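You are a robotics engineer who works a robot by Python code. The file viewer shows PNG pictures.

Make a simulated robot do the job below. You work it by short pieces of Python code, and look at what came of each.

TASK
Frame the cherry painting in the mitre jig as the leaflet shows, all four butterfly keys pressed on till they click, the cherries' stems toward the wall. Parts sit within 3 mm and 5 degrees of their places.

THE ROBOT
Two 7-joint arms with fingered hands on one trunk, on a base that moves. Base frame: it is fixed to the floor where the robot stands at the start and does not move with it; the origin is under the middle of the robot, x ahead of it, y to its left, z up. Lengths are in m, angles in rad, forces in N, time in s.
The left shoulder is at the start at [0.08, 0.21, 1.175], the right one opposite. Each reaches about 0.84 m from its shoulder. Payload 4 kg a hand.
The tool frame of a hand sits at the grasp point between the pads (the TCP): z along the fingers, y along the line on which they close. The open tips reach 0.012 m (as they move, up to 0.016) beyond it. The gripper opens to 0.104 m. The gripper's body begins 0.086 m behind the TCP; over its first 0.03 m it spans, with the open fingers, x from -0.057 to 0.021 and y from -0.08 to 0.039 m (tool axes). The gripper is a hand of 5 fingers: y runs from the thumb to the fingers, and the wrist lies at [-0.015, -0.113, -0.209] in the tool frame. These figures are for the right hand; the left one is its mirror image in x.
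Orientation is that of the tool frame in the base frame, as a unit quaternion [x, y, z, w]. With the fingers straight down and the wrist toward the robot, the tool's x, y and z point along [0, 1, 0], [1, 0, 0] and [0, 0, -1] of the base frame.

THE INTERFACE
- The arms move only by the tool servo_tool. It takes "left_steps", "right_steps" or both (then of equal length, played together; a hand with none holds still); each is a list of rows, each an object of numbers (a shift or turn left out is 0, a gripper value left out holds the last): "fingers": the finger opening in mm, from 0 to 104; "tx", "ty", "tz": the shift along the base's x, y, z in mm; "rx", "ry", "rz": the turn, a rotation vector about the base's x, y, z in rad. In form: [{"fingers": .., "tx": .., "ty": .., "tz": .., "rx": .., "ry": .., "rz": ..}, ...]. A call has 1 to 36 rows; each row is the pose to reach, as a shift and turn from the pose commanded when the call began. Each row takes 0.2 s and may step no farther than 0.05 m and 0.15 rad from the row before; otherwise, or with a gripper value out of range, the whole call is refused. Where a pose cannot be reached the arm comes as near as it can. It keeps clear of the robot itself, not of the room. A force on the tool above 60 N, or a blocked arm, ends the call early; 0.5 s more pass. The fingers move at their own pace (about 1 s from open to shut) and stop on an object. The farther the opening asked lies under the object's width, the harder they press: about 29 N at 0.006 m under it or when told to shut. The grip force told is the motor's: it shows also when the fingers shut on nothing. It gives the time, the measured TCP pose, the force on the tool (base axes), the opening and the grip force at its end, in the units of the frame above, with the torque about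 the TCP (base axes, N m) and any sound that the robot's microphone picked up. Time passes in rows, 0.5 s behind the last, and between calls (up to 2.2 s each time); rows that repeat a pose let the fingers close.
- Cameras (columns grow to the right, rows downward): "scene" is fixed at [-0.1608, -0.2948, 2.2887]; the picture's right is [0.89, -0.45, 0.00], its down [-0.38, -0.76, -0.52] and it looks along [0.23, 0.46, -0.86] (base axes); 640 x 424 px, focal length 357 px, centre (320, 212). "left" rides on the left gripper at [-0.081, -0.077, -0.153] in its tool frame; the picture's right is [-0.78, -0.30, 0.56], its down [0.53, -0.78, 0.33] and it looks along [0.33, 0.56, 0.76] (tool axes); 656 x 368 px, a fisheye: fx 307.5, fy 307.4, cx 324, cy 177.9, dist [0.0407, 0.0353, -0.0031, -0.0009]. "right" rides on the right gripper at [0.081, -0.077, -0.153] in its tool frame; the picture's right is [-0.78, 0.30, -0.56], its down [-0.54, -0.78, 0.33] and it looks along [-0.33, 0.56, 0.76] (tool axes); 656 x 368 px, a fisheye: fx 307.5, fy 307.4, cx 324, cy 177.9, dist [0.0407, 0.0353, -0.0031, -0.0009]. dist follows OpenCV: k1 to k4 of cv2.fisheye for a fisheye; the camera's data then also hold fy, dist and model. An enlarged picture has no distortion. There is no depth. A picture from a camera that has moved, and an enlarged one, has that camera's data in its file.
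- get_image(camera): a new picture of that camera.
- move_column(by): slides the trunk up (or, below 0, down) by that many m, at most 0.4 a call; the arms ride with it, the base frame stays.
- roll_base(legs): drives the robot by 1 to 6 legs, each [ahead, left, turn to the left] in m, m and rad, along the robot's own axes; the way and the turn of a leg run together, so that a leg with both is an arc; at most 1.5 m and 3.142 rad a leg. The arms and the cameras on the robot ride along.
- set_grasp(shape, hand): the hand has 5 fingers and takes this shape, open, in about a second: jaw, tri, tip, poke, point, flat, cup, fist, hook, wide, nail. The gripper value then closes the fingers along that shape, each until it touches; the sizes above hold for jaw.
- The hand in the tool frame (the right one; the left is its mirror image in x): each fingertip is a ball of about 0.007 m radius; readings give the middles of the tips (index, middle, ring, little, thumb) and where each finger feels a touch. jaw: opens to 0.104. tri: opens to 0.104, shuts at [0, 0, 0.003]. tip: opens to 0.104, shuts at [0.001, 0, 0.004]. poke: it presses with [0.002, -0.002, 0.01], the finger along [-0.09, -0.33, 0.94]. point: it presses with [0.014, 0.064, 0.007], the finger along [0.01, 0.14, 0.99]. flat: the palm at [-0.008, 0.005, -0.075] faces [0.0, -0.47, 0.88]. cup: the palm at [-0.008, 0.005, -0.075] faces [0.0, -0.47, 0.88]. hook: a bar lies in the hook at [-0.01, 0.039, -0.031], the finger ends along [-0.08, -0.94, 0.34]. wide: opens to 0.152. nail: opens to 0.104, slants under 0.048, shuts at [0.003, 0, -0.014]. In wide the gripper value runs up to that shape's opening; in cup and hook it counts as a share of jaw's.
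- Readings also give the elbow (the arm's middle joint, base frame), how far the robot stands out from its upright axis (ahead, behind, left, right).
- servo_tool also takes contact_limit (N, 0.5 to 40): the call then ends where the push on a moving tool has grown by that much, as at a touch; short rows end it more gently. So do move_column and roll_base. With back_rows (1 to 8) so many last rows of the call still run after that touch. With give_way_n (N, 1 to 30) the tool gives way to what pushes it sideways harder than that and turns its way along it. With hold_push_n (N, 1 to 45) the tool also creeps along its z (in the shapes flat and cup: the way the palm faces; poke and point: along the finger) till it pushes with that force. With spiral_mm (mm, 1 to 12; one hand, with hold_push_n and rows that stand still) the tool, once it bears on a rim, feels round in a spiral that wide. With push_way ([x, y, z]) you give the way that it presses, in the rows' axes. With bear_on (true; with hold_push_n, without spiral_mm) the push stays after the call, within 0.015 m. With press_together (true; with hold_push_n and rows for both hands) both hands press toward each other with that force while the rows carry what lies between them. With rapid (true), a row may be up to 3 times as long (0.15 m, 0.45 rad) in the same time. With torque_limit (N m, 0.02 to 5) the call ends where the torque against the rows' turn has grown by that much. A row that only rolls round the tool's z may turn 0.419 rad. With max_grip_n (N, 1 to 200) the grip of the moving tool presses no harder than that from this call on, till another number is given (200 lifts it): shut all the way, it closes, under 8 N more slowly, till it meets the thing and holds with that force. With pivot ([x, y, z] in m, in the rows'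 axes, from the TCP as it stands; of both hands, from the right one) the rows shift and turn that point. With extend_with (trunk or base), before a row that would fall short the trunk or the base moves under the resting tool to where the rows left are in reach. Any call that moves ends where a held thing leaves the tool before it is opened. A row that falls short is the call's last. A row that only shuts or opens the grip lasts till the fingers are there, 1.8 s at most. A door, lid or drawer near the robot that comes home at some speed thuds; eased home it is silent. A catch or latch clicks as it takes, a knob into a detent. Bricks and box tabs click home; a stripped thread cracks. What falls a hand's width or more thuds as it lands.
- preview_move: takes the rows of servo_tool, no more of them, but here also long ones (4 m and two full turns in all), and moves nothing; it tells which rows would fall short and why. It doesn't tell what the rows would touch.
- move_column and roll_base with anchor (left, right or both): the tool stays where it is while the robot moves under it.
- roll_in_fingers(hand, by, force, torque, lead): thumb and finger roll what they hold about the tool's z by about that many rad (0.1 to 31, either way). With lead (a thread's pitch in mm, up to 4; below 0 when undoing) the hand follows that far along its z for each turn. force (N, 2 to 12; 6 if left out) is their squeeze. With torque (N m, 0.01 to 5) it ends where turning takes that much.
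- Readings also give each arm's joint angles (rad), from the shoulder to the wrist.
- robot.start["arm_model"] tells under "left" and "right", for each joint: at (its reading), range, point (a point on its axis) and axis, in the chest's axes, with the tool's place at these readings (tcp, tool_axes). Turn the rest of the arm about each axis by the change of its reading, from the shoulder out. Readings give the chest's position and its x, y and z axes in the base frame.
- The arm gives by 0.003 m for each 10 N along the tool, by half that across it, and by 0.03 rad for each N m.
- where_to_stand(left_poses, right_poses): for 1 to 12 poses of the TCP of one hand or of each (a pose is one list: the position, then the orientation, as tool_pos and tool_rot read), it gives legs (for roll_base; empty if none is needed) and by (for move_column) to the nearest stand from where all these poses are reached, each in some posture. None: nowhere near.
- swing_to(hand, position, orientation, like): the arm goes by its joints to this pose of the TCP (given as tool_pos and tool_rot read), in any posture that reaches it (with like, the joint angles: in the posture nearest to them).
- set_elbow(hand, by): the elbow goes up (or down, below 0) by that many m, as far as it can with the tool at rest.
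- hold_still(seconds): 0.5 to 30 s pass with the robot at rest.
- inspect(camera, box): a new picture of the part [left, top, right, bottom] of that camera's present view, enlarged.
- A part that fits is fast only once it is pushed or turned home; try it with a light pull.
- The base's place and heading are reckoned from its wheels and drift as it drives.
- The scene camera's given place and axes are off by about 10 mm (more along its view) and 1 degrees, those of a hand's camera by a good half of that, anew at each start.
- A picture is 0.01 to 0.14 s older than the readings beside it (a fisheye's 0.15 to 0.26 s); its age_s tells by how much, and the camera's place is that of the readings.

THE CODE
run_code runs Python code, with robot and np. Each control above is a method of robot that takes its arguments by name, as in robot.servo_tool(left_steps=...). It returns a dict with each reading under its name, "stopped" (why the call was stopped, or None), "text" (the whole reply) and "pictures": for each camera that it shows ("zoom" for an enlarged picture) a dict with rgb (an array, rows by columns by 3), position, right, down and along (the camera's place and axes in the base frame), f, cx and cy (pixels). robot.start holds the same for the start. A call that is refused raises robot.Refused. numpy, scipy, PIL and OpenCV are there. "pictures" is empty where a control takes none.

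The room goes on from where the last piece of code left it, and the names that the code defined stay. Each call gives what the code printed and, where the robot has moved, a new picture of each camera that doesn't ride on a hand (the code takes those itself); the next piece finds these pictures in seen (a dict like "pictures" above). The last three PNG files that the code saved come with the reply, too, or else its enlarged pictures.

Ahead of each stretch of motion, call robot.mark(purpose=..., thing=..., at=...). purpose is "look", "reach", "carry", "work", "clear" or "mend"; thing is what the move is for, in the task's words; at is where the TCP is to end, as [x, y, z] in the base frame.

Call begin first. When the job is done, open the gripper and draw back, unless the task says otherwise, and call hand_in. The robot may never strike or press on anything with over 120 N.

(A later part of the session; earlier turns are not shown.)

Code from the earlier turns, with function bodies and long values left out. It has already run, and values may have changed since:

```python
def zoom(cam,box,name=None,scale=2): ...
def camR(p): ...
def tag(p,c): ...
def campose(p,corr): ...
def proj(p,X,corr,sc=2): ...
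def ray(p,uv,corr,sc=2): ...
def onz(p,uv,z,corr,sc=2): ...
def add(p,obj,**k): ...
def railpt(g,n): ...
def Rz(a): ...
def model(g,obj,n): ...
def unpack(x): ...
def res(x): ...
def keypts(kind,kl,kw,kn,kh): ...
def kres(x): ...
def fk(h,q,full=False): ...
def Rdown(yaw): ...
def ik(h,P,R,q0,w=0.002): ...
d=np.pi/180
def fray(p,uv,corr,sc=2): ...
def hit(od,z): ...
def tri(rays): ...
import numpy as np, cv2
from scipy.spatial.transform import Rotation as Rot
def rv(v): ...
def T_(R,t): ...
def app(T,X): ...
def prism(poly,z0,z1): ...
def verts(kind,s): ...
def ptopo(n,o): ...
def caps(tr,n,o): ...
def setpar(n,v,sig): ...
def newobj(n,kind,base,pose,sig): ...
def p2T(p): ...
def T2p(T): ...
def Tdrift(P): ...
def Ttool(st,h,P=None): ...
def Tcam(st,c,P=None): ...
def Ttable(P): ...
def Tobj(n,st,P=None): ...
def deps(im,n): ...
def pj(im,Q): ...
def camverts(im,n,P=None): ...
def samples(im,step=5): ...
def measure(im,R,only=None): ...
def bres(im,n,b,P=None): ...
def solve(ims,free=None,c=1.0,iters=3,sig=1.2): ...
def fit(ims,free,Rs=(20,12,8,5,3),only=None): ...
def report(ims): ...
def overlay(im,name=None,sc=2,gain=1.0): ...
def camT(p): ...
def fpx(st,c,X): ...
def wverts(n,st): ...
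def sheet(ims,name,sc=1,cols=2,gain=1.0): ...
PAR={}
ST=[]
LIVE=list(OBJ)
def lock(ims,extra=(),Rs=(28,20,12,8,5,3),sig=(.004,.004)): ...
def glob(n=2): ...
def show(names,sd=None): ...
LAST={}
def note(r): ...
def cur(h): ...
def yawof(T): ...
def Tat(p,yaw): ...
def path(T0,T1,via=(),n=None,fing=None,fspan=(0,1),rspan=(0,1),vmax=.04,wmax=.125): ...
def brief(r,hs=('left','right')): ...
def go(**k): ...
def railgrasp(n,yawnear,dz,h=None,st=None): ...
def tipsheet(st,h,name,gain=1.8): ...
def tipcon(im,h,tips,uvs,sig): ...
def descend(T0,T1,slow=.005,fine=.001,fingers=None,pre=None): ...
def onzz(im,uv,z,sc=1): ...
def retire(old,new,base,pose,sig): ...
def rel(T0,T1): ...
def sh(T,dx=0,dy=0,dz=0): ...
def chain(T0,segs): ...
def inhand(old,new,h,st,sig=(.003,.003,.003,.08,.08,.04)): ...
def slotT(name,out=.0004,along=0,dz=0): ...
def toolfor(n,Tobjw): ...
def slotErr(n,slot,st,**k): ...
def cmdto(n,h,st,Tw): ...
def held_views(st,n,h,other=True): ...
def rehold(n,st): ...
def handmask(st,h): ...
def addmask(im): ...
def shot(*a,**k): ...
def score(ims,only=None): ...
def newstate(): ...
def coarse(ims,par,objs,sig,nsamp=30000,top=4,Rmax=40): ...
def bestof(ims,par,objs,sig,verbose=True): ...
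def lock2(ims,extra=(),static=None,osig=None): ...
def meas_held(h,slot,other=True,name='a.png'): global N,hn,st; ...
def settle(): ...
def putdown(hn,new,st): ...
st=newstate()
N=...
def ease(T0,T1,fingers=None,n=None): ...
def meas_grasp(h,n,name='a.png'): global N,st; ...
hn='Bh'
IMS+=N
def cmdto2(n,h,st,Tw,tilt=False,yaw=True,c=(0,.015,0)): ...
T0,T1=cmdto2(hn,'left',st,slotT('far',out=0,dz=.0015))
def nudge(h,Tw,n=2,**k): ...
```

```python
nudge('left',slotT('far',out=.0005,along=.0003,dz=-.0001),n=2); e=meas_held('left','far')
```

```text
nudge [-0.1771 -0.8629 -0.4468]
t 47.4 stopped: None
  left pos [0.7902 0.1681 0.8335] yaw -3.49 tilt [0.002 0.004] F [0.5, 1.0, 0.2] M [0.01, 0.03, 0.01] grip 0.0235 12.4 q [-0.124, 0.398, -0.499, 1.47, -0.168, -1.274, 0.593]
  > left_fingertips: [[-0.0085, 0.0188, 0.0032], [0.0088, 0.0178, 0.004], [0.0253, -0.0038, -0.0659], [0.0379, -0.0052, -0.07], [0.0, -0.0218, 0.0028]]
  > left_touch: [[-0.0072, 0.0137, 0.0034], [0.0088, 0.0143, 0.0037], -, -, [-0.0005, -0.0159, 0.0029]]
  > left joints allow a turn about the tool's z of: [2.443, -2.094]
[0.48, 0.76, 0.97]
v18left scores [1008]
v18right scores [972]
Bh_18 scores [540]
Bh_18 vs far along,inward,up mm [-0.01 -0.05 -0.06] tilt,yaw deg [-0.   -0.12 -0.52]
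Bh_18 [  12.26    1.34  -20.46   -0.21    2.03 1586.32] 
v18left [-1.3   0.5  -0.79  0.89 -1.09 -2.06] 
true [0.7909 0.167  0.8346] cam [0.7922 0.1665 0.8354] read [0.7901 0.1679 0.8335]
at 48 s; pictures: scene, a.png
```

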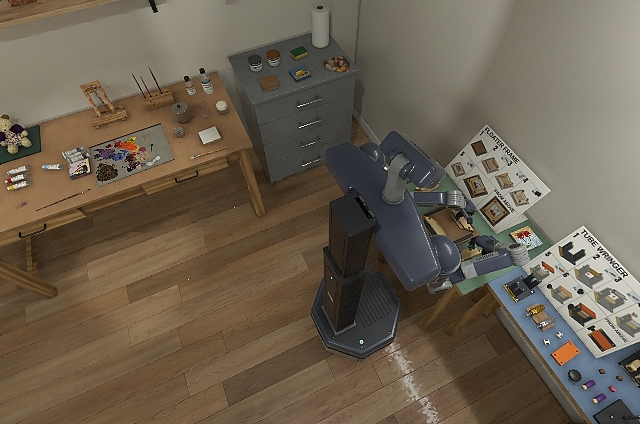

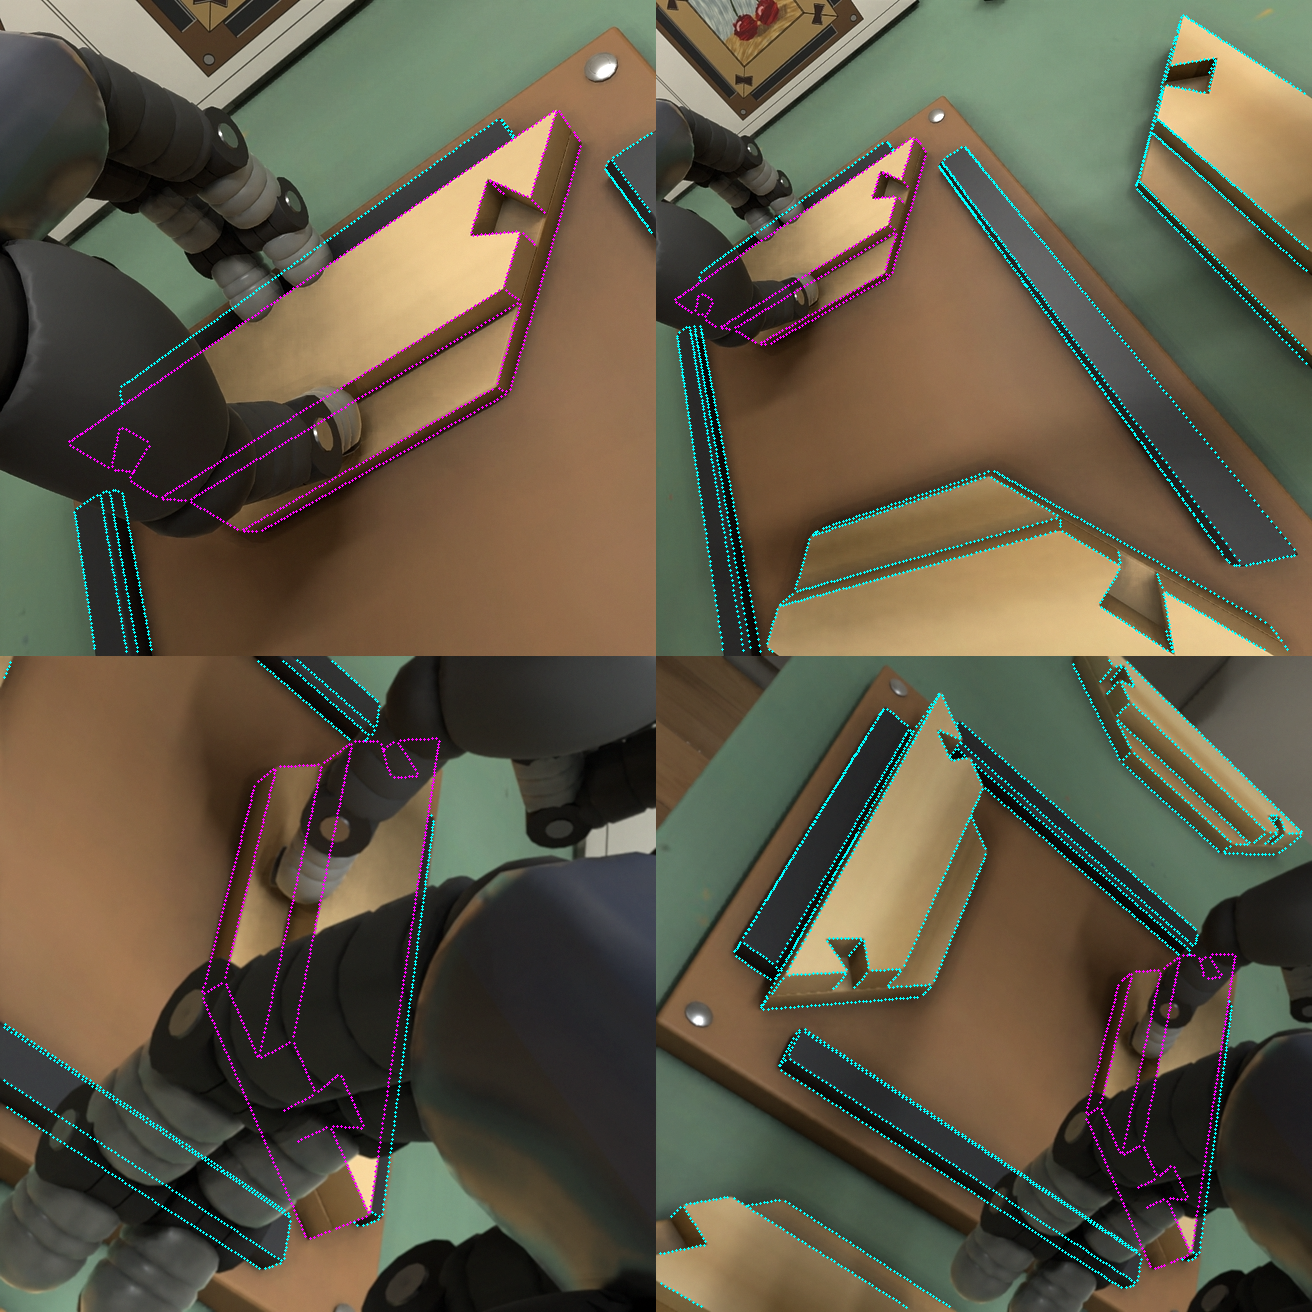

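```python
IMS+=N; putdown(hn,'Far',st)
T0=Ttool(st,'left'); T1=railgrasp('A',-90*d,.06)
robot.mark(purpose='clear',thing='back rail',at=list(map(float,T0[:3,3]+[0,0,.05])))
r=go(left_steps=[dict(fingers=39.)])
robot.mark(purpose='reach',thing='left rail',at=list(map(float,T1[:3,3]-[0,0,.04])))
rows=[dict(tz=2.)]+path(T0,T1,via=[T0[:3,3]+[0,0,.10],T1[:3,3]+[0,-.04,.04]],n=17,rspan=(.15,.95))
print(robot.preview_move(left_steps=rows)['text'][:60])
r=go(left_steps=rows); settle(); st=newstate()
N=[shot(st,'left','A'),shot(st,'left','J'),shot(st,'left','Far'),shot(st,'right','J'),shot(st,'right','Far'),shot(st,'right','C')]
lock2(N,['Far']); report(N); slotErr('Far','far',st,out=0); sheet(N,'a.png',cols=3,gain=1.3)
```

```text
t 49.4 stopped: None
  left pos [0.79   0.1678 0.833 ] yaw -3.49 tilt [0.002 0.004] F [-0.2, -0.2, -0.1] M [0.0, -0.03, -0.01] grip 0.0383 0.1 q [-0.124, 0.398, -0.499, 1.47, -0.168, -1.272, 0.593]
  > left_mean force: [0.12, 0.25, 0.58]
  > left_fingertips: [[-0.0088, 0.026, 0.0041], [0.0089, 0.0273, 0.0038], [0.0248, -0.0074, -0.0567], [0.0374, -0.0083, -0.0622], [-0.0004, -0.0278, 0.0029]]
  > right_mean force: [-0.07, 0.15, 0.18]
  > left joints allow a turn about the tool's z of: [2.443, -2.094]
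every row is in reach
left fingertips at the last pose, as n
t 54.2 stopped: None
  left pos [0.7866 0.4002 0.8606] yaw -90.11 tilt [-0.002  0.   ] F [0.0, -0.3, 0.4] M [0.0, 0.01, 0.01] grip 0.0383 0.0 q [0.538, 0.745, -0.414, 1.049, 0.934, -1.81, -1.604]
  > left_fingertips: [[-0.0088, 0.026, 0.0041], [0.0089, 0.0273, 0.0038], [0.0247, -0.0071, -0.056], [0.0374, -0.0083, -0.0622], [-0.0004, -0.0278, 0.0029]]
  > left joints allow a turn about the tool's z of: [1.571, -4.887]
v19left scores [1501]
v19right scores [1385]
Far scores [949]
19 left 866  A:354/526(0.18)
19 left 941  Far:261/330(0.18) C:201/208(0.16) Near:271/311(0.21) J:662/773(0.21) K3:10/11(0.42)
19 left 1640  Far:559/584(0.19) J:338/460(0.20) K1:64/71(0.35)
19 right 886  Far:133/324(0.35) A:257/286(0.26) C:122/126(0.10) Near:308/330(0.32) J:643/912(0.33)
19 right 1568  Far:206/590(0.23) J:124/459(0.22)
19 right 945  C:441/530(0.08) J:120/274(0.44)
Far vs far along,inward,up mm [-0.03  0.07 -0.01] tilt,yaw deg [-0.    0.   -0.58]
at 55 s; pictures: scene, a.png
```

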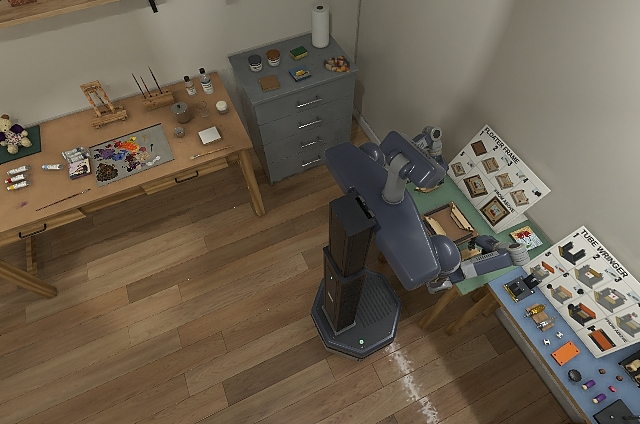

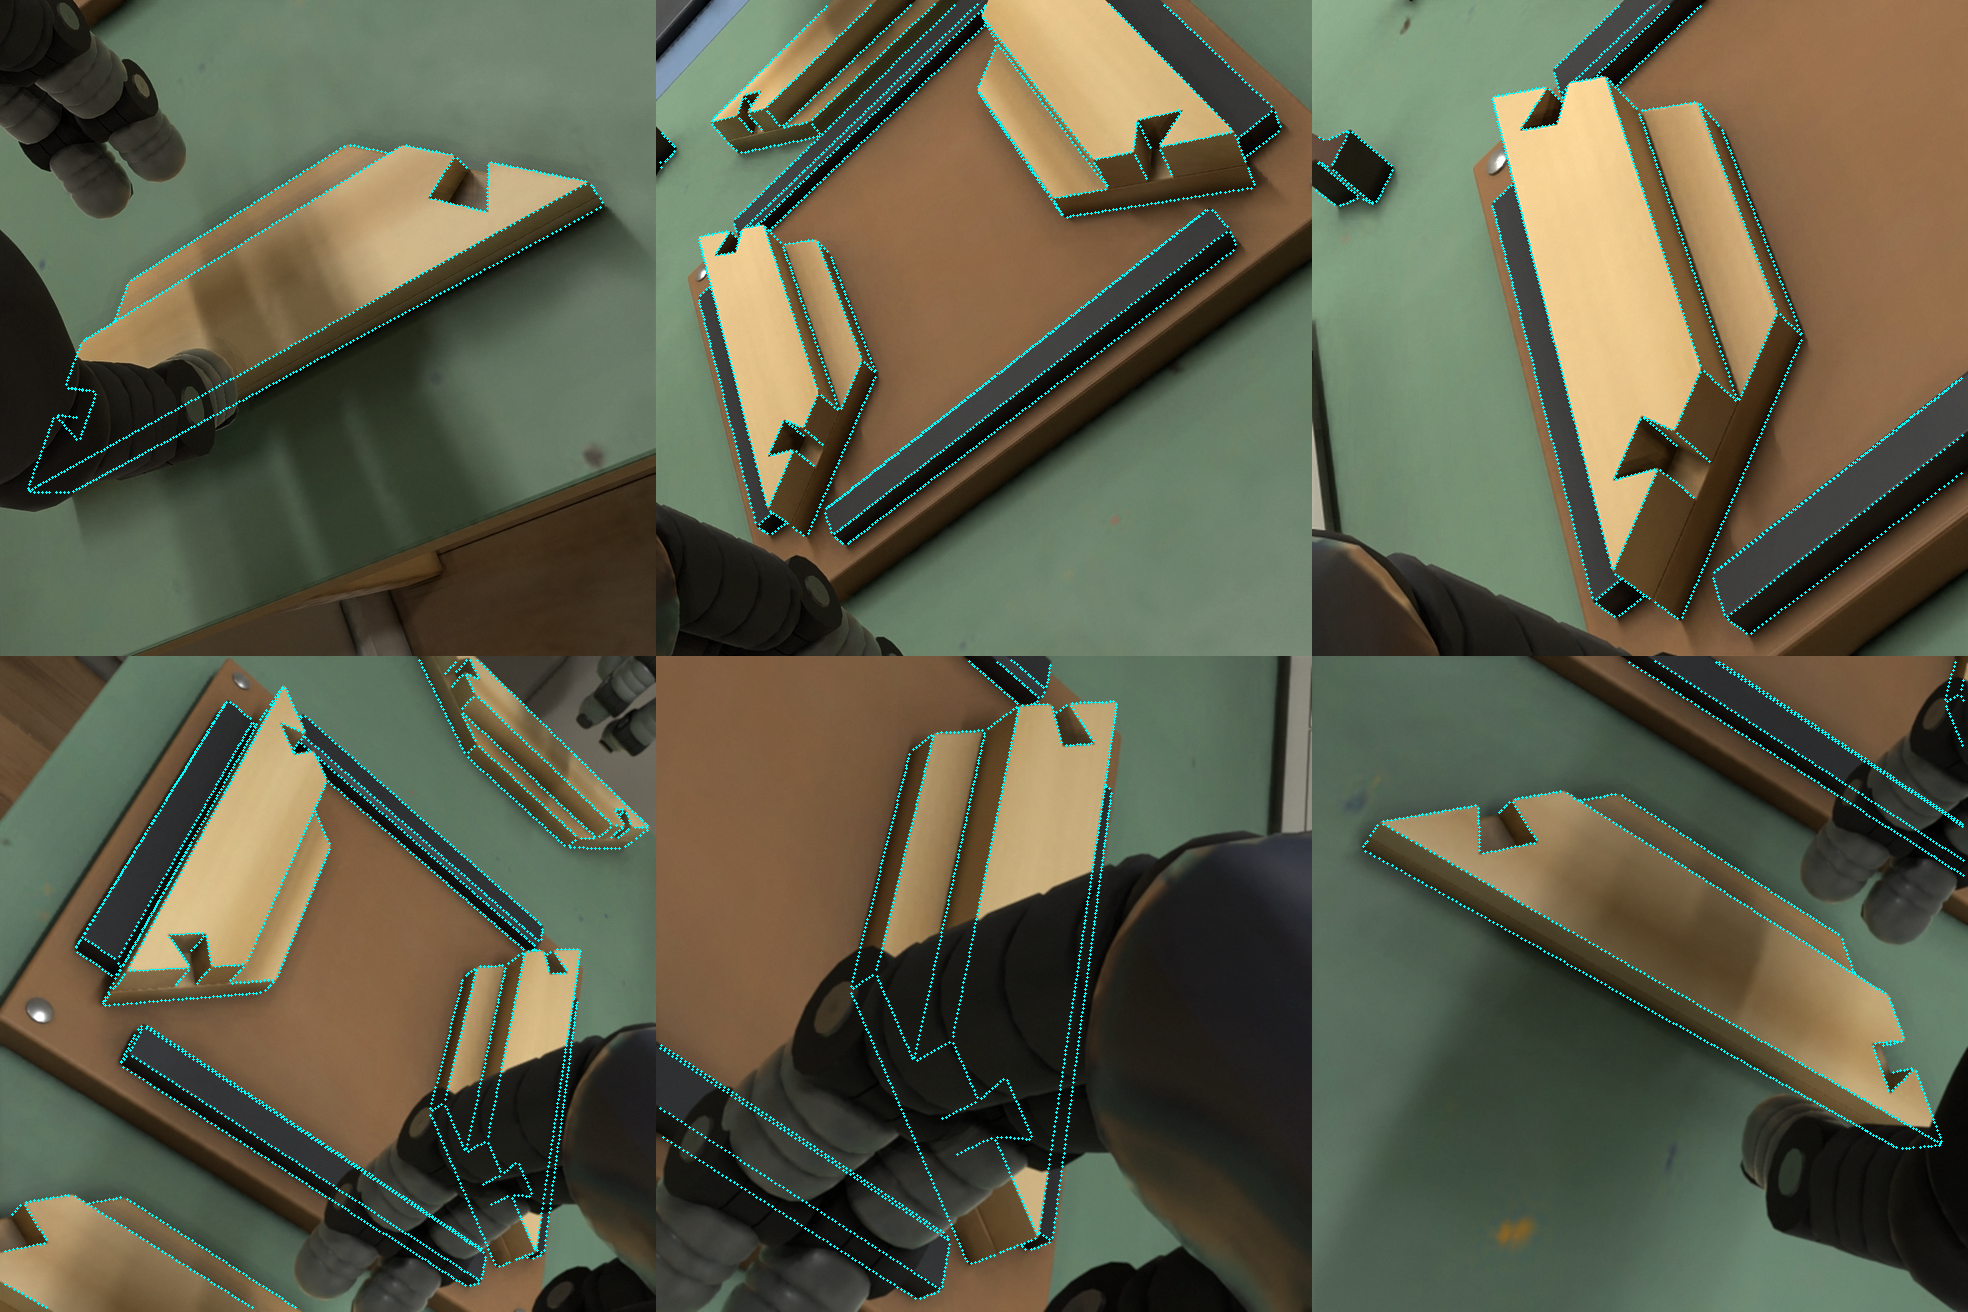

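```python
IMS+=N
T1=railgrasp('A',-90*d,.0195)
r=go(left_steps=ease(Ttool(st,'left'),T1),contact_limit=4); settle(); e=meas_grasp('left','A')
```

```text
t 56.7 stopped: None
  left pos [0.7823 0.402  0.8199] yaw -90.23 tilt [ 0.004 -0.002] F [0.5, 0.8, -0.2] M [0.02, 0.02, 0.02] grip 0.0383 0.0 q [0.541, 0.703, -0.421, 0.977, 0.913, -1.73, -1.691]
  > left_fingertips: [[-0.0088, 0.026, 0.0041], [0.0089, 0.0273, 0.0038], [0.0247, -0.0071, -0.056], [0.0374, -0.0083, -0.0622], [-0.0004, -0.0278, 0.0029]]
  > left joints allow a turn about the tool's z of: [1.571, -4.712]
v20left scores [541]
20 left 702  A:247/478(0.16) Far:8/9(0.05) J:25/27(0.14)
20 left 210  A:64/135(0.20) Far:62/72(0.11) C:49/54(0.18) Near:65/80(0.24) J:136/163(0.19) P:10/39(0.35) K1:4/8(0.37) K3:6/8(0.19) K4:32/36(0.28)
tool in A [ 1.1 15.6 18.7] [ 0.2  0.2 90.1]
at 57 s; pictures: scene, a.png
```

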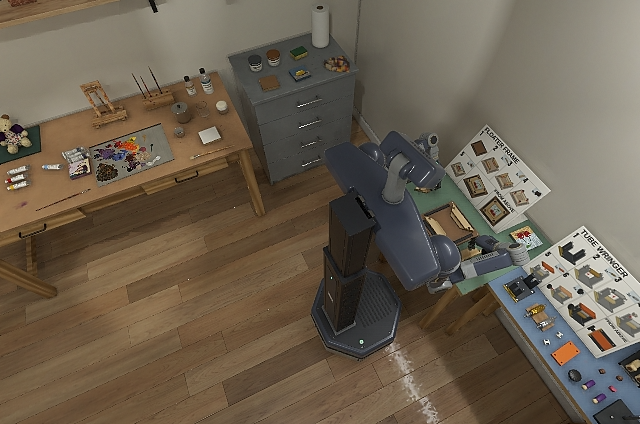

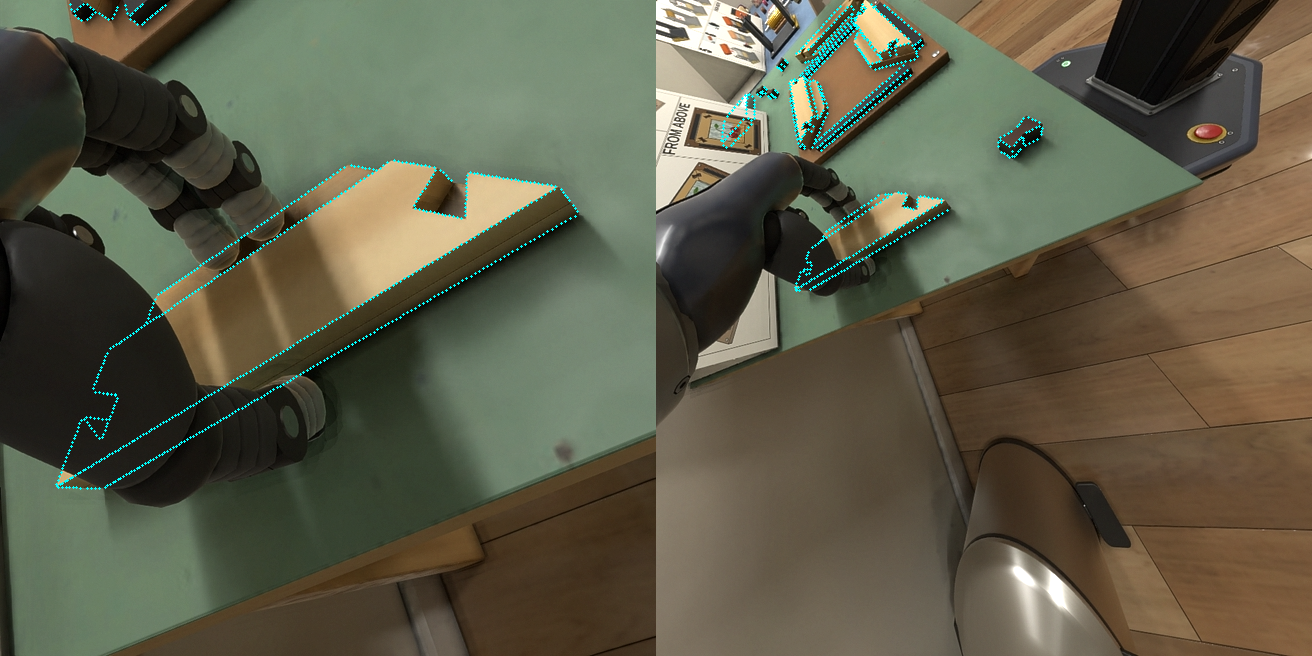

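```python
IMS+=N
r=go(left_steps=[{'fingers':0}],max_grip_n=10)
inhand('A','Ah','left',st); hn='Ah'
T0=Ttool(st,'left'); T1=toolfor(hn,slotT('left',out=.008,dz=.012)); print(T1[:3,3],yawof(T1)/d)
robot.mark(purpose='carry',thing='left rail',at=list(map(float,toolfor(hn,slotT('left'))[:3,3])))
rows=path(T0,T1,via=[T0[:3,3]+[0,0,.055],T1[:3,3]+[0,.05,.025]],n=12)
r=go(left_steps=rows); settle(); e=meas_held('left','left'); report(N)
```

```text
t 58.7 stopped: None
  left pos [0.7824 0.4021 0.8199] yaw -90.23 tilt [ 0.004 -0.002] F [0.4, 0.5, 1.1] M [-0.03, -0.03, -0.03] grip 0.0251 9.7 q [0.543, 0.702, -0.421, 0.977, 0.913, -1.728, -1.691]
  > left_mean force: [-0.1, -0.1, 0.02]
  > left_fingertips: [[-0.0083, 0.0194, 0.0048], [0.0089, 0.0174, 0.0035], [0.0249, -0.0066, -0.0609], [0.0361, -0.0071, -0.0653], [0.0002, -0.022, 0.0028]]
  > left_touch: [[-0.0092, 0.0137, 0.0045], [0.0088, 0.0141, 0.0038], -, -, [0.0004, -0.0162, 0.0037]]
  > right_mean force: [-0.09, -0.21, 0.05]
  > left joints allow a turn about the tool's z of: [1.571, -4.712]
[0.7231 0.2452 0.8449] -92.16986874659085
t 62.1 stopped: None
  left pos [0.7239 0.2475 0.8455] yaw -92.18 tilt [0.004 0.002] F [-1.0, -0.3, -0.6] M [0.0, 0.01, 0.03] grip 0.0249 10.7 q [0.33, 0.475, -0.487, 1.421, 0.864, -1.696, -1.3]
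  > left_fingertips: [[-0.0083, 0.0194, 0.0048], [0.0088, 0.0193, 0.0046], [0.0249, -0.0045, -0.066], [0.0371, -0.0055, -0.0708], [0.0006, -0.0212, 0.0017]]
  > left_touch: [[-0.008, 0.0141, 0.0035], [0.0094, 0.0134, 0.004], -, -, [0.0001, -0.0165, 0.0024]]
  > left joints allow a turn about the tool's z of: [2.269, -2.793]
v21left scores [971]
v21right scores [907]
Ah_21 scores [826, 826]
Ah_21 vs left along,inward,up mm [ -0.33 -10.02  14.67] tilt,yaw deg [-1.14 -1.53  0.55]
Ah_21 [  -17.57     0.34   -18.79   -28.02    16.7  -1561.1 ] 
v21left [ 0.16 -0.5  -0.   -0.84  1.02 -1.03] 
true [0.7242 0.2452 0.8476] cam [0.724  0.2457 0.8476] read [0.724  0.2477 0.8457]
21 left 701  Ah_21:205/476(0.26) Far:12/275(1.30) Near:194/213(0.36) J:247/488(0.66)
21 left 632  Ah_21:181/428(0.27) Far:12/247(1.21) C:241/253(0.11) Near:325/342(0.30) J:456/684(0.46) K3:31/40(0.19)
21 right 1305  Ah_21:462/641(0.34) Far:113/167(0.23) Near:220/236(0.31) J:33/67(0.40) K4:7/8(0.68)
21 right 881  Ah_21:293/410(0.30) Far:134/323(0.31) C:122/128(0.11) Near:310/328(0.32) J:389/678(0.34)
at 63 s; pictures: scene, a.png
```

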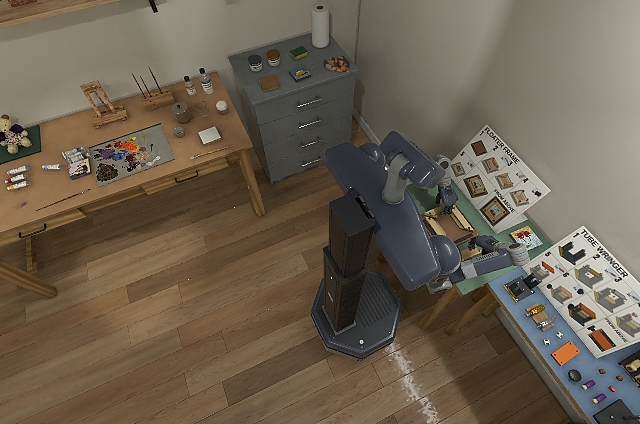

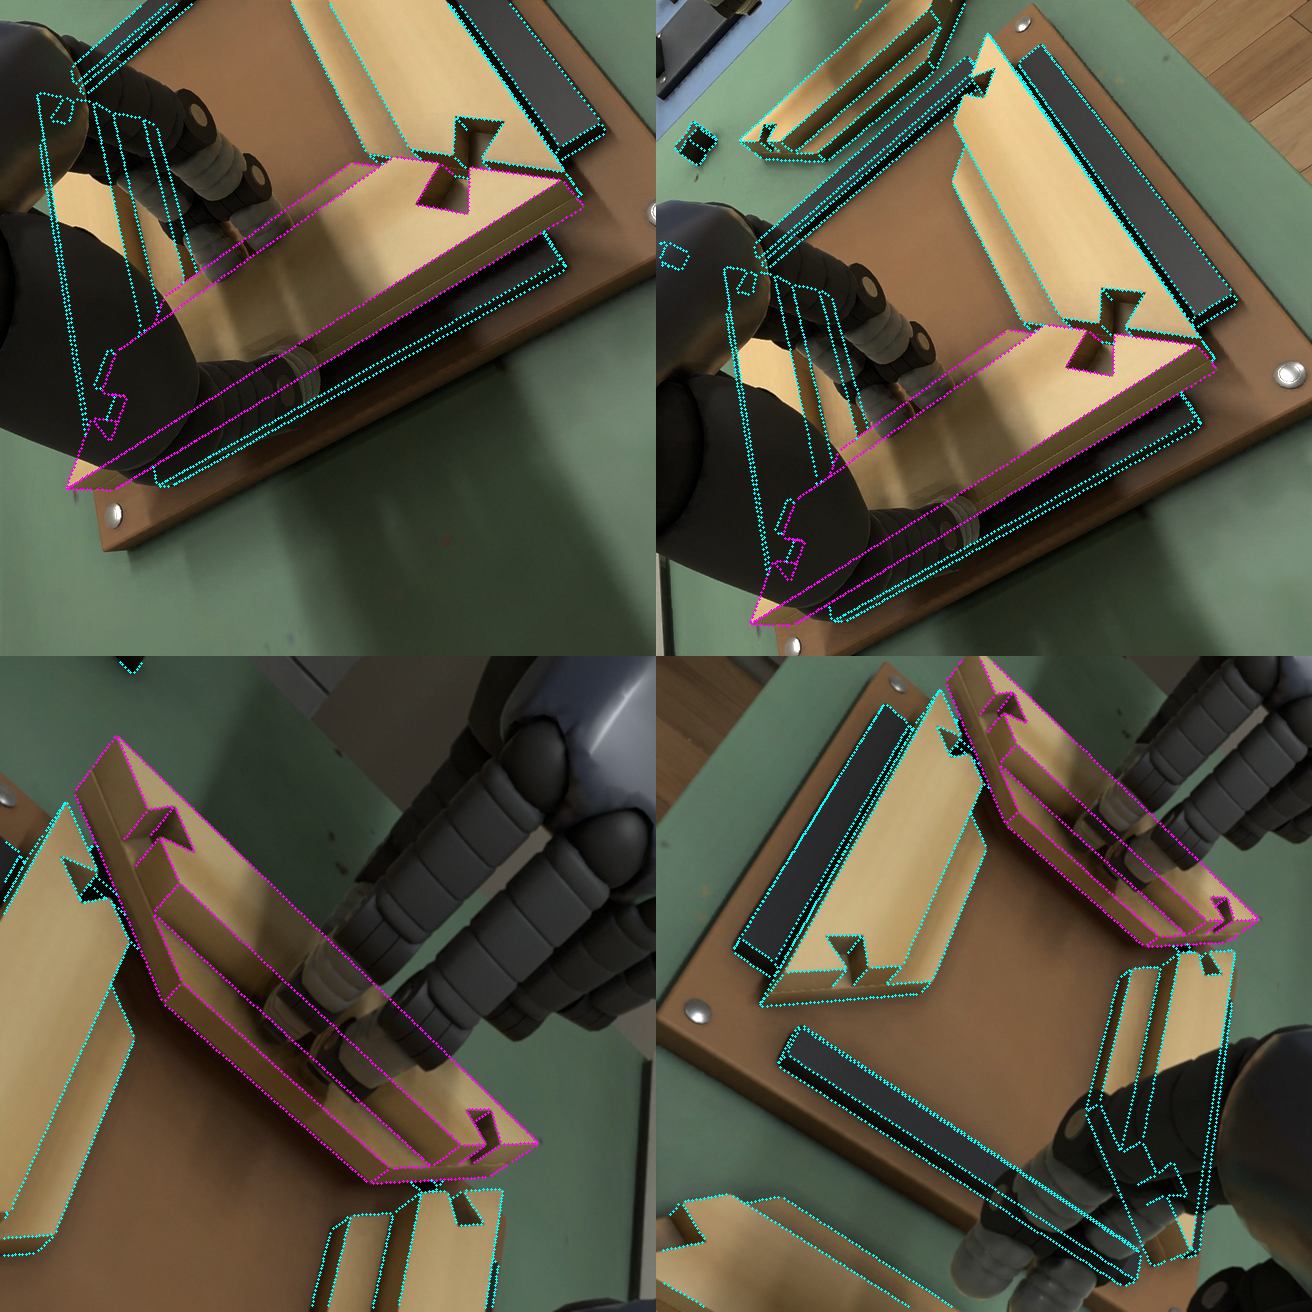

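```python
IMS+=N
def sockT(T,end):
    """frame at the mouth of a rail's socket, on the rail's top; x out along the mitre, y into the rail"""
    L,w,W,H,h1,sm=PAR['sh_rail'][:6]; r_=np.sqrt(.5)
    return app(T,np.array([end*(L/2-sm*r_),sm*r_,H])), T[:3,:3]@np.array([end*r_,-r_,0]), T[:3,:3]@np.array([-end*r_,-r_,0])
def joint(Ta,Tb):
    """Ta's +end meets Tb's -end: shear, gap (mm), centre, outward direction"""
    pa_,oa,ia=sockT(Ta,1); pb_,ob,ib=sockT(Tb,-1); o=(oa+ob)/np.linalg.norm(oa+ob); i=(ia-ib)/np.linalg.norm(ia-ib)
    return (pa_-pb_)@o*1000,(pa_-pb_)@i*1000,(pa_+pb_)/2,o
def joints(TT):
    out={}
    for nm,a,b in(('NR','near','right'),('FR','right','far'),('FL','far','left'),('NL','left','near')):
        if a in TT and b in TT: out[nm]=joint(TT[a],TT[b]); print(nm,'shear %.2f gap %.2f'%out[nm][:2],end='; ')
    print(); return out
TT={'near':Tobj('Near',st),'far':Tobj('Far',st)}
for o_,a_ in((.0005,0),(.0006,-.0001)): joints({**TT,'left':slotT('left',out=o_,along=a_)})
for o_,a_ in((.0005,0),(0,-.0005),(.0003,-.0005)): joints({**TT,'right':slotT('right',out=o_,along=a_)})
T0,T1=cmdto2(hn,'left',st,slotT('left',out=.0022,dz=.0078),tilt=True)
r=go(left_steps=path(T0,T1,n=5,rspan=(0,.6)),contact_limit=4); settle(); e=meas_held('left','left')
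```

```text
FL shear 0.16 gap 0.65; NL shear -0.07 gap 0.67; 
FL shear 0.02 gap 0.65; NL shear -0.07 gap 0.81; 
NR shear -0.20 gap 0.61; FR shear 0.97 gap -0.05; 
NR shear -0.20 gap -0.10; FR shear 0.27 gap -0.04; 
NR shear -0.42 gap 0.12; FR shear 0.48 gap 0.17; 
t 64.1 stopped: None
  left pos [0.7215 0.2416 0.8398] yaw -92.77 tilt [ 0.027 -0.021] F [-0.3, -0.6, 0.8] M [-0.01, 0.01, -0.02] grip 0.0246 9.9 q [0.332, 0.443, -0.487, 1.428, 0.866, -1.663, -1.337]
  > left_fingertips: [[-0.0083, 0.0194, 0.0048], [0.0088, 0.0193, 0.0046], [0.0249, -0.0045, -0.066], [0.0371, -0.0055, -0.0708], [-0.0003, -0.0204, 0.0026]]
  > left_touch: [[-0.0089, 0.0143, 0.0038], [0.0079, 0.0139, 0.0038], -, -, [-0.0005, -0.0161, 0.0031]]
  > left joints allow a turn about the tool's z of: [2.269, -2.967]
v22left scores [861]
v22right scores [976]
Ah_22 scores [804]
Ah_22 vs left along,inward,up mm [ 1.26 -3.66  6.98] tilt,yaw deg [ 0.06 -0.01  0.03]
Ah_22 [  -17.46     0.45   -18.88   -25.48    16.74 -1561.42] 
v22left [-0.75 -0.41  1.66 -0.23  2.   -1.58] 
true [0.7216 0.2394 0.8404] cam [0.7224 0.2398 0.8387] read [0.7215 0.2417 0.8399]
at 65 s; pictures: scene, a.png
```

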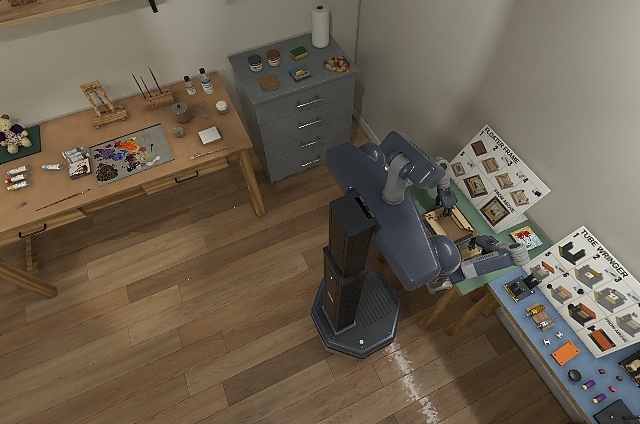

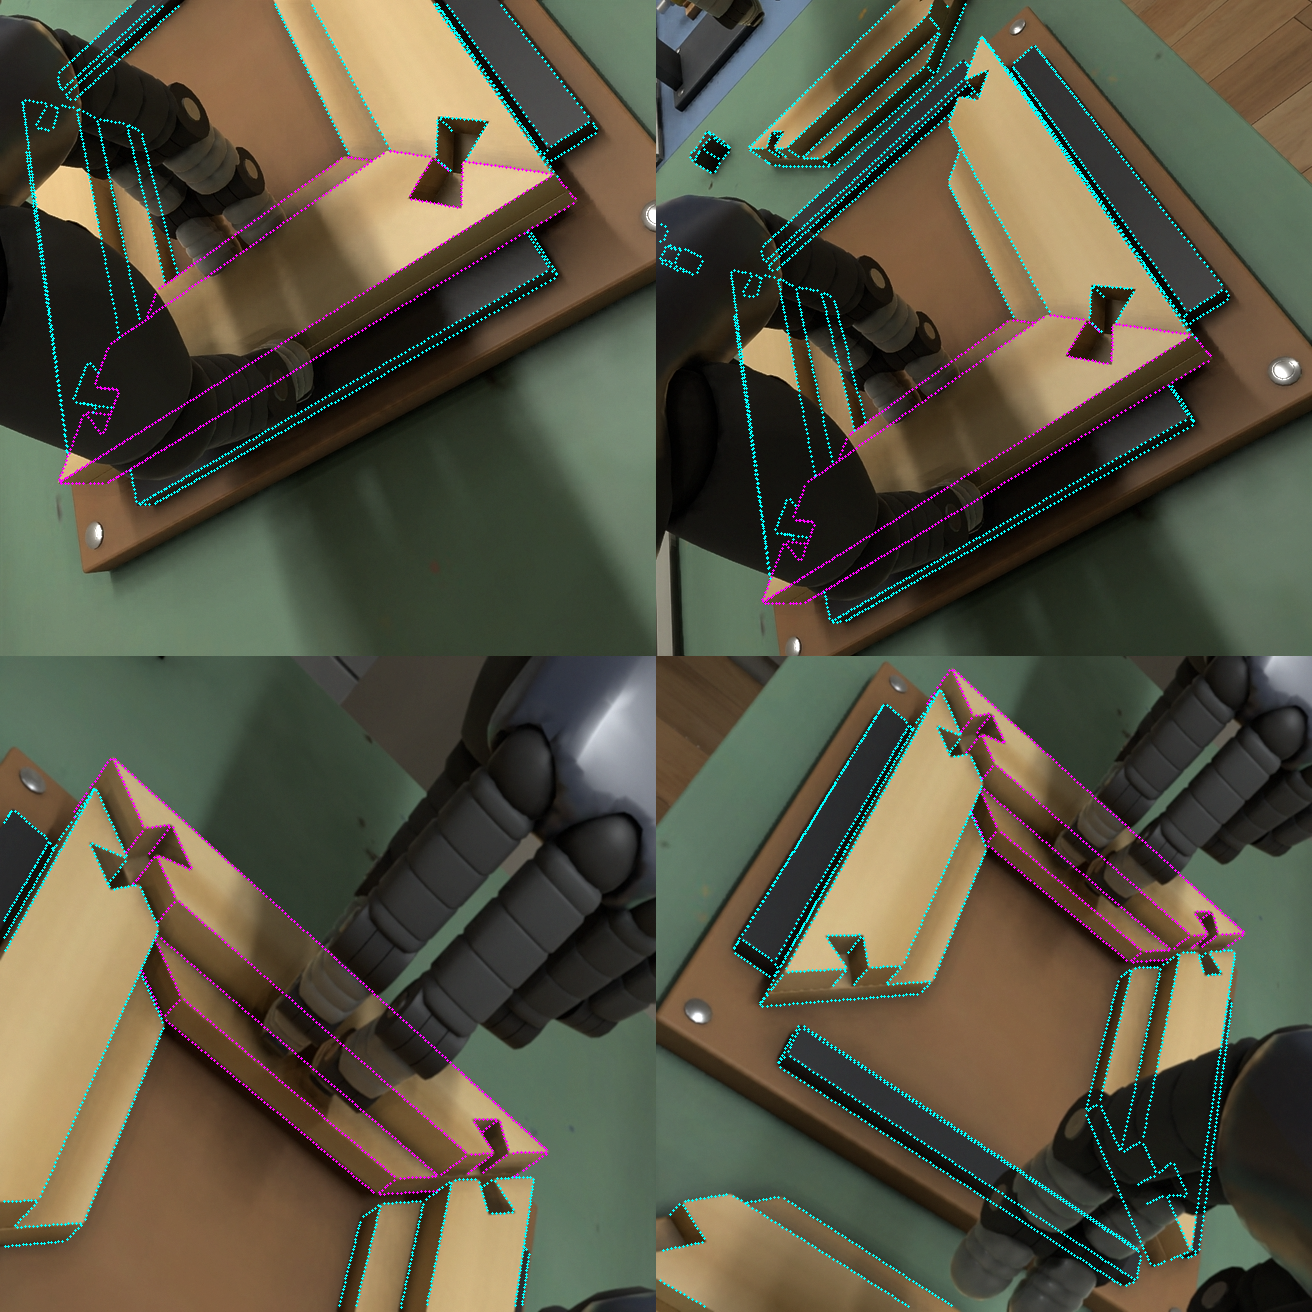

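```python
def seat(h,Tw,fr=((.7,0),(1,.15),(1,.45),(1,.75),(1,1)),**k):
    T0,T1=cmdto2(hn,h,st,Tw,yaw=False); dp=(T1[:3,3]-T0[:3,3])*1000; print('seat',dp)
    r=go(**{h+'_steps':[dict(tx=float(dp[0]*a),ty=float(dp[1]*a),tz=float(dp[2]*b)) for a,b in fr]},**k); settle(); print(LAST[h+'_mean force']); return r
seat('left',slotT('left',out=.0008,dz=.0003),contact_limit=4); e=meas_held('left','left')
```

```text
seat [ 1.1322 -2.9082 -6.6941]
t 66.1 stopped: None
  left pos [0.7224 0.2371 0.8327] yaw -92.65 tilt [ 0.028 -0.021] F [0.4, 0.5, -0.7] M [0.0, 0.02, 0.05] grip 0.0256 10.1 q [0.323, 0.44, -0.489, 1.407, 0.862, -1.642, -1.344]
  > left_fingertips: [[-0.0083, 0.0194, 0.0048], [0.0088, 0.0193, 0.0046], [0.0249, -0.0045, -0.066], [0.0371, -0.0055, -0.0708], [-0.0005, -0.0211, 0.0034]]
  > left_touch: [[-0.0085, 0.0131, 0.0041], [0.0091, 0.0135, 0.0042], -, -, [0.0005, -0.0153, 0.0023]]
  > left joints allow a turn about the tool's z of: [2.269, -2.967]
[0.13, -0.13, -0.96]
v23left scores [941]
v23right scores [941]
Ah_23 scores [634]
Ah_23 vs left along,inward,up mm [-0.37 -0.12  0.25] tilt,yaw deg [-0.37 -0.2  -0.47]
Ah_23 [  -17.51     0.75   -18.73   -28.44    24.17 -1570.44] 
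v23left [-0.57  0.28  1.12 -1.3   1.78 -1.41] 
true [0.7228 0.2358 0.8335] cam [0.7234 0.2355 0.8324] read [0.7224 0.237  0.8328]
at 67 s; pictures: scene, a.png
```

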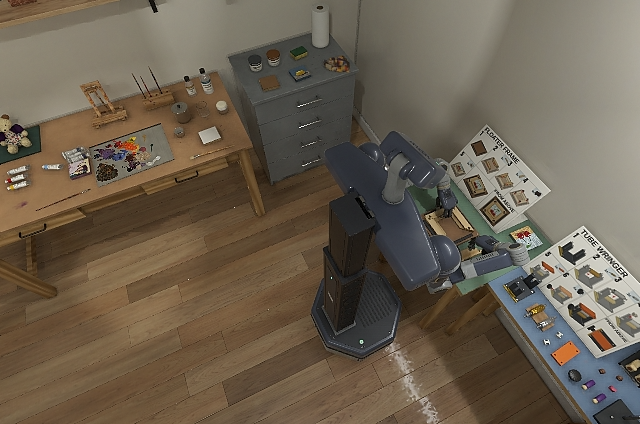

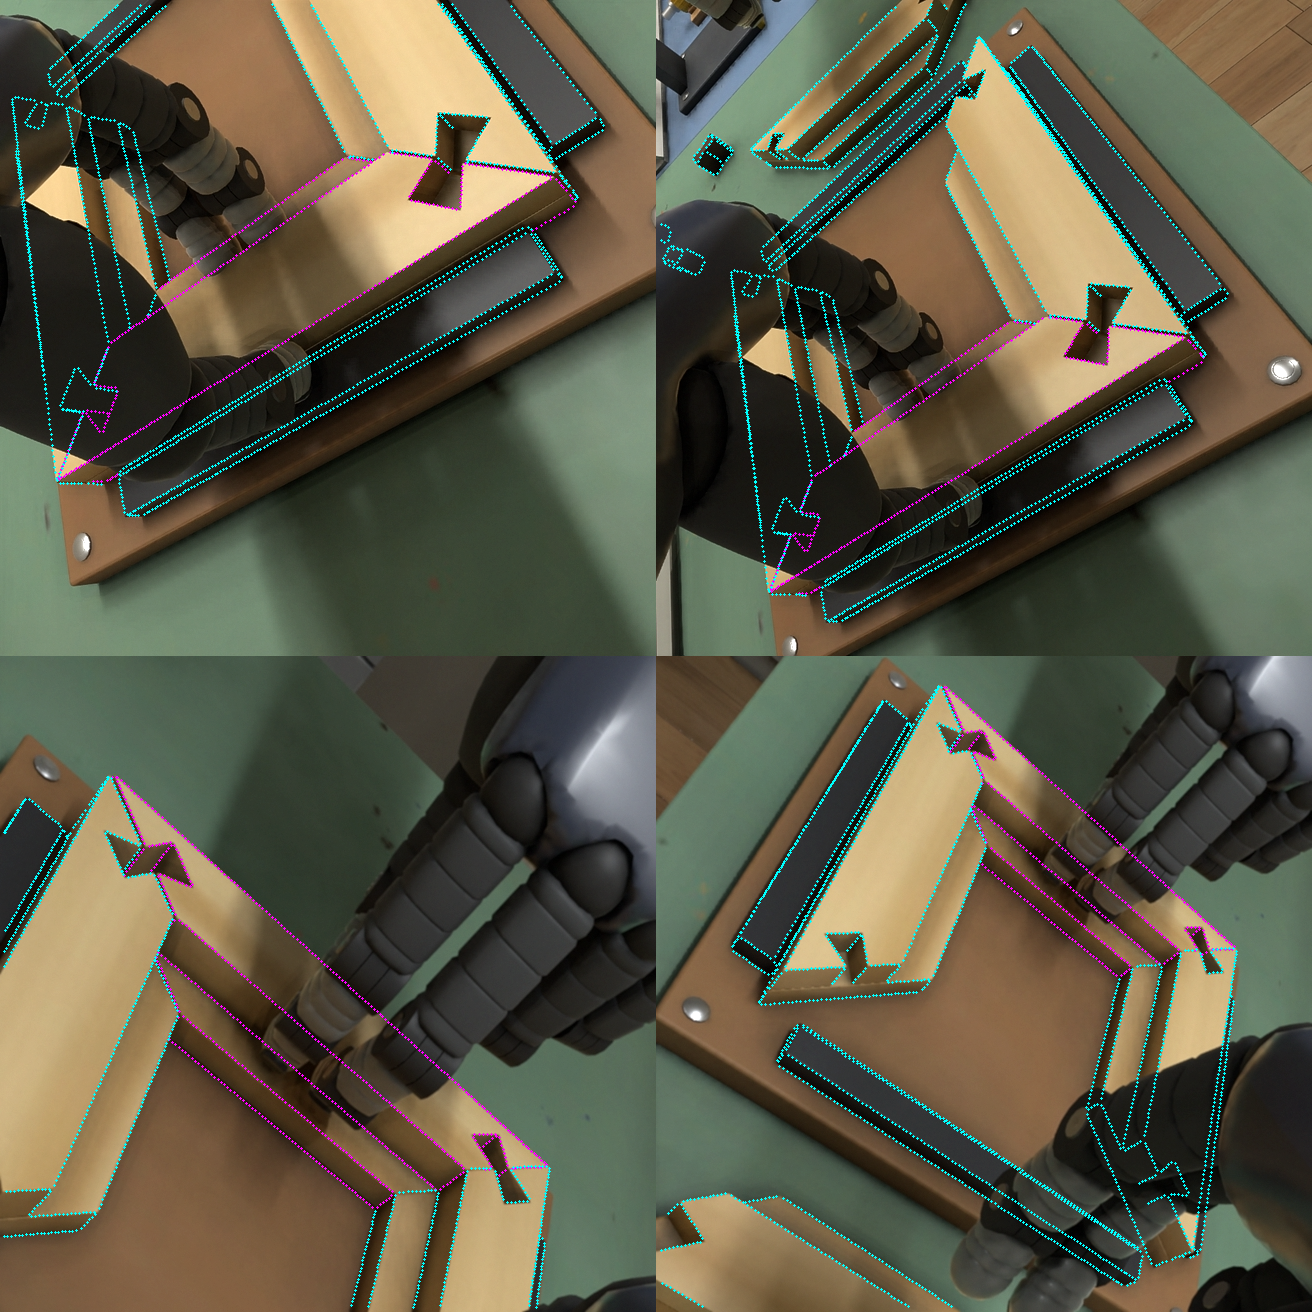

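```python
RN={'near':'Near','far':'Far'}
def renew(names,ims,st):
    for s_ in names:
        o=RN[s_]; k=o.split('_')[0]+'_%d'%st; retire(o,k,'jig',PAR[o].copy(),[.001,.001,1e-5,1e-5,1e-5,.012]); RN[s_]=k
    for im in ims: im['objs']=list(LIVE); im['B']={}
    return [RN[s_] for s_ in names]
ex=renew(['near','far'],N,st); lock(N,ex+[hn],Rs=(3,2.5,2),sig=(.002,.004))
for s_ in RN: slotErr(RN[s_],s_,st,out=0)
slotErr(hn,'left',st,out=0)
J_=joints({**{s_:Tobj(n,st) for s_,n in RN.items()},'left':Tobj(hn,st)})
```

```text
Near_23 vs near along,inward,up mm [ 0.04 -0.58 -0.01] tilt,yaw deg [0.   0.   0.11]
Far_23 vs far along,inward,up mm [-0.39  0.04 -0.01] tilt,yaw deg [-0.    0.   -0.48]
Ah_23 vs left along,inward,up mm [-0.22 -0.09  0.25] tilt,yaw deg [-0.36 -0.17 -0.42]
FL shear 0.42 gap 0.07; NL shear -0.29 gap 0.92;
at 67 s; pictures: none, as the robot has not moved
```

```python
IMS+=N; putdown(hn,'Left',st); RN['left']='Left'
def keygrasp(n,yawnear,dz):
    T=Tobj(n,len(ST)-1); a=np.arctan2(T[1,0],T[0,0])+np.pi/2; a+=np.round((yawnear-a)/np.pi)*np.pi
    return Tat(app(T,np.array([0,0,dz])),a)
T0=Ttool(st,'left'); T1=keygrasp('K4',-82*d,.06)
robot.mark(purpose='clear',thing='left rail',at=list(map(float,T1[:3,3])))
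r=go(left_steps=[dict(fingers=39.)])
rows=[dict(tz=2.)]+path(T0,T1,via=[T0[:3,3]+[0,0,.08],T1[:3,3]+[.02,-.04,.03]],n=10,rspan=(.25,1))
r=go(left_steps=rows); settle(); st=newstate()
N=[shot(st,'left','K4',pad=25),shot(st,'left','J'),shot(st,'left','Left'),shot(st,'right','J'),shot(st,'right','Left'),shot(st,'right','C')]
lock2(N,['Left']); report(N); slotErr('Left','left',st,out=0); sheet(N,'a.png',cols=3,gain=1.3)
J_=joints({s_:Tobj(n,st) for s_,n in RN.items()})
```

```text
t 68.1 stopped: None
  left pos [0.7224 0.237  0.833 ] yaw -92.65 tilt [ 0.028 -0.021] F [0.7, 0.8, 0.4] M [0.02, 0.02, 0.0] grip 0.0392 0.0 q [0.323, 0.44, -0.489, 1.408, 0.862, -1.642, -1.344]
  > left_mean force: [-0.06, -0.16, -0.16]
  > left_fingertips: [[-0.009, 0.0272, 0.0036], [0.0083, 0.0274, 0.0042], [0.0256, -0.0066, -0.059], [0.0365, -0.0075, -0.0631], [0.0003, -0.0271, 0.0038]]
  > right_mean force: [-0.11, -0.03, 0.03]
  > left joints allow a turn about the tool's z of: [2.269, -2.967]
t 70.8 stopped: None
  left pos [0.6391 0.4024 0.8599] yaw -82.55 tilt [ 0.004 -0.004] F [0.6, -0.5, -0.5] M [0.0, -0.01, 0.03] grip 0.0392 0.1 q [0.852, 0.26, -0.426, 1.717, 0.824, -2.019, -1.531]
  > left_fingertips: [[-0.009, 0.0272, 0.0036], [0.0083, 0.0274, 0.0042], [0.0253, -0.0073, -0.0552], [0.0355, -0.007, -0.0621], [0.0007, -0.0268, 0.0029]]
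  > left joints allow a turn about the tool's z of: [2.618, -3.142]
v24left scores [1286]
v24right scores [1348]
Left scores [813]
24 left 2162  K4:115/245(0.99)
24 left 963  Left:96/229(0.48) Far_23:112/256(0.23) C:236/249(0.15) Near_23:217/231(0.26) J:393/762(0.22) P:53/81(0.23) K1:31/41(0.17) K2:41/44(0.22) K3:42/50(0.31)
24 left 1397  Left:144/336(0.08) Far_23:142/374(0.44) Near_23:159/169(0.36) J:229/655(0.61) K1:43/50(0.34) K2:7/9(0.17)
24 right 886  Left:307/338(0.27) Far_23:129/325(0.39) C:123/126(0.09) Near_23:279/301(0.30) J:413/663(0.48)
24 right 1475  Left:523/571(0.19) Far_23:98/165(0.39) Near_23:262/280(0.20) J:46/50(0.36)
24 right 945  C:445/530(0.10) J:120/274(0.48)
Left vs left along,inward,up mm [-0.18  0.07 -0.  ] tilt,yaw deg [-0.    0.   -0.42]
FL shear 0.53 gap 0.10; NL shear -0.25 gap 0.83;
at 71 s; pictures: scene, a.png
```

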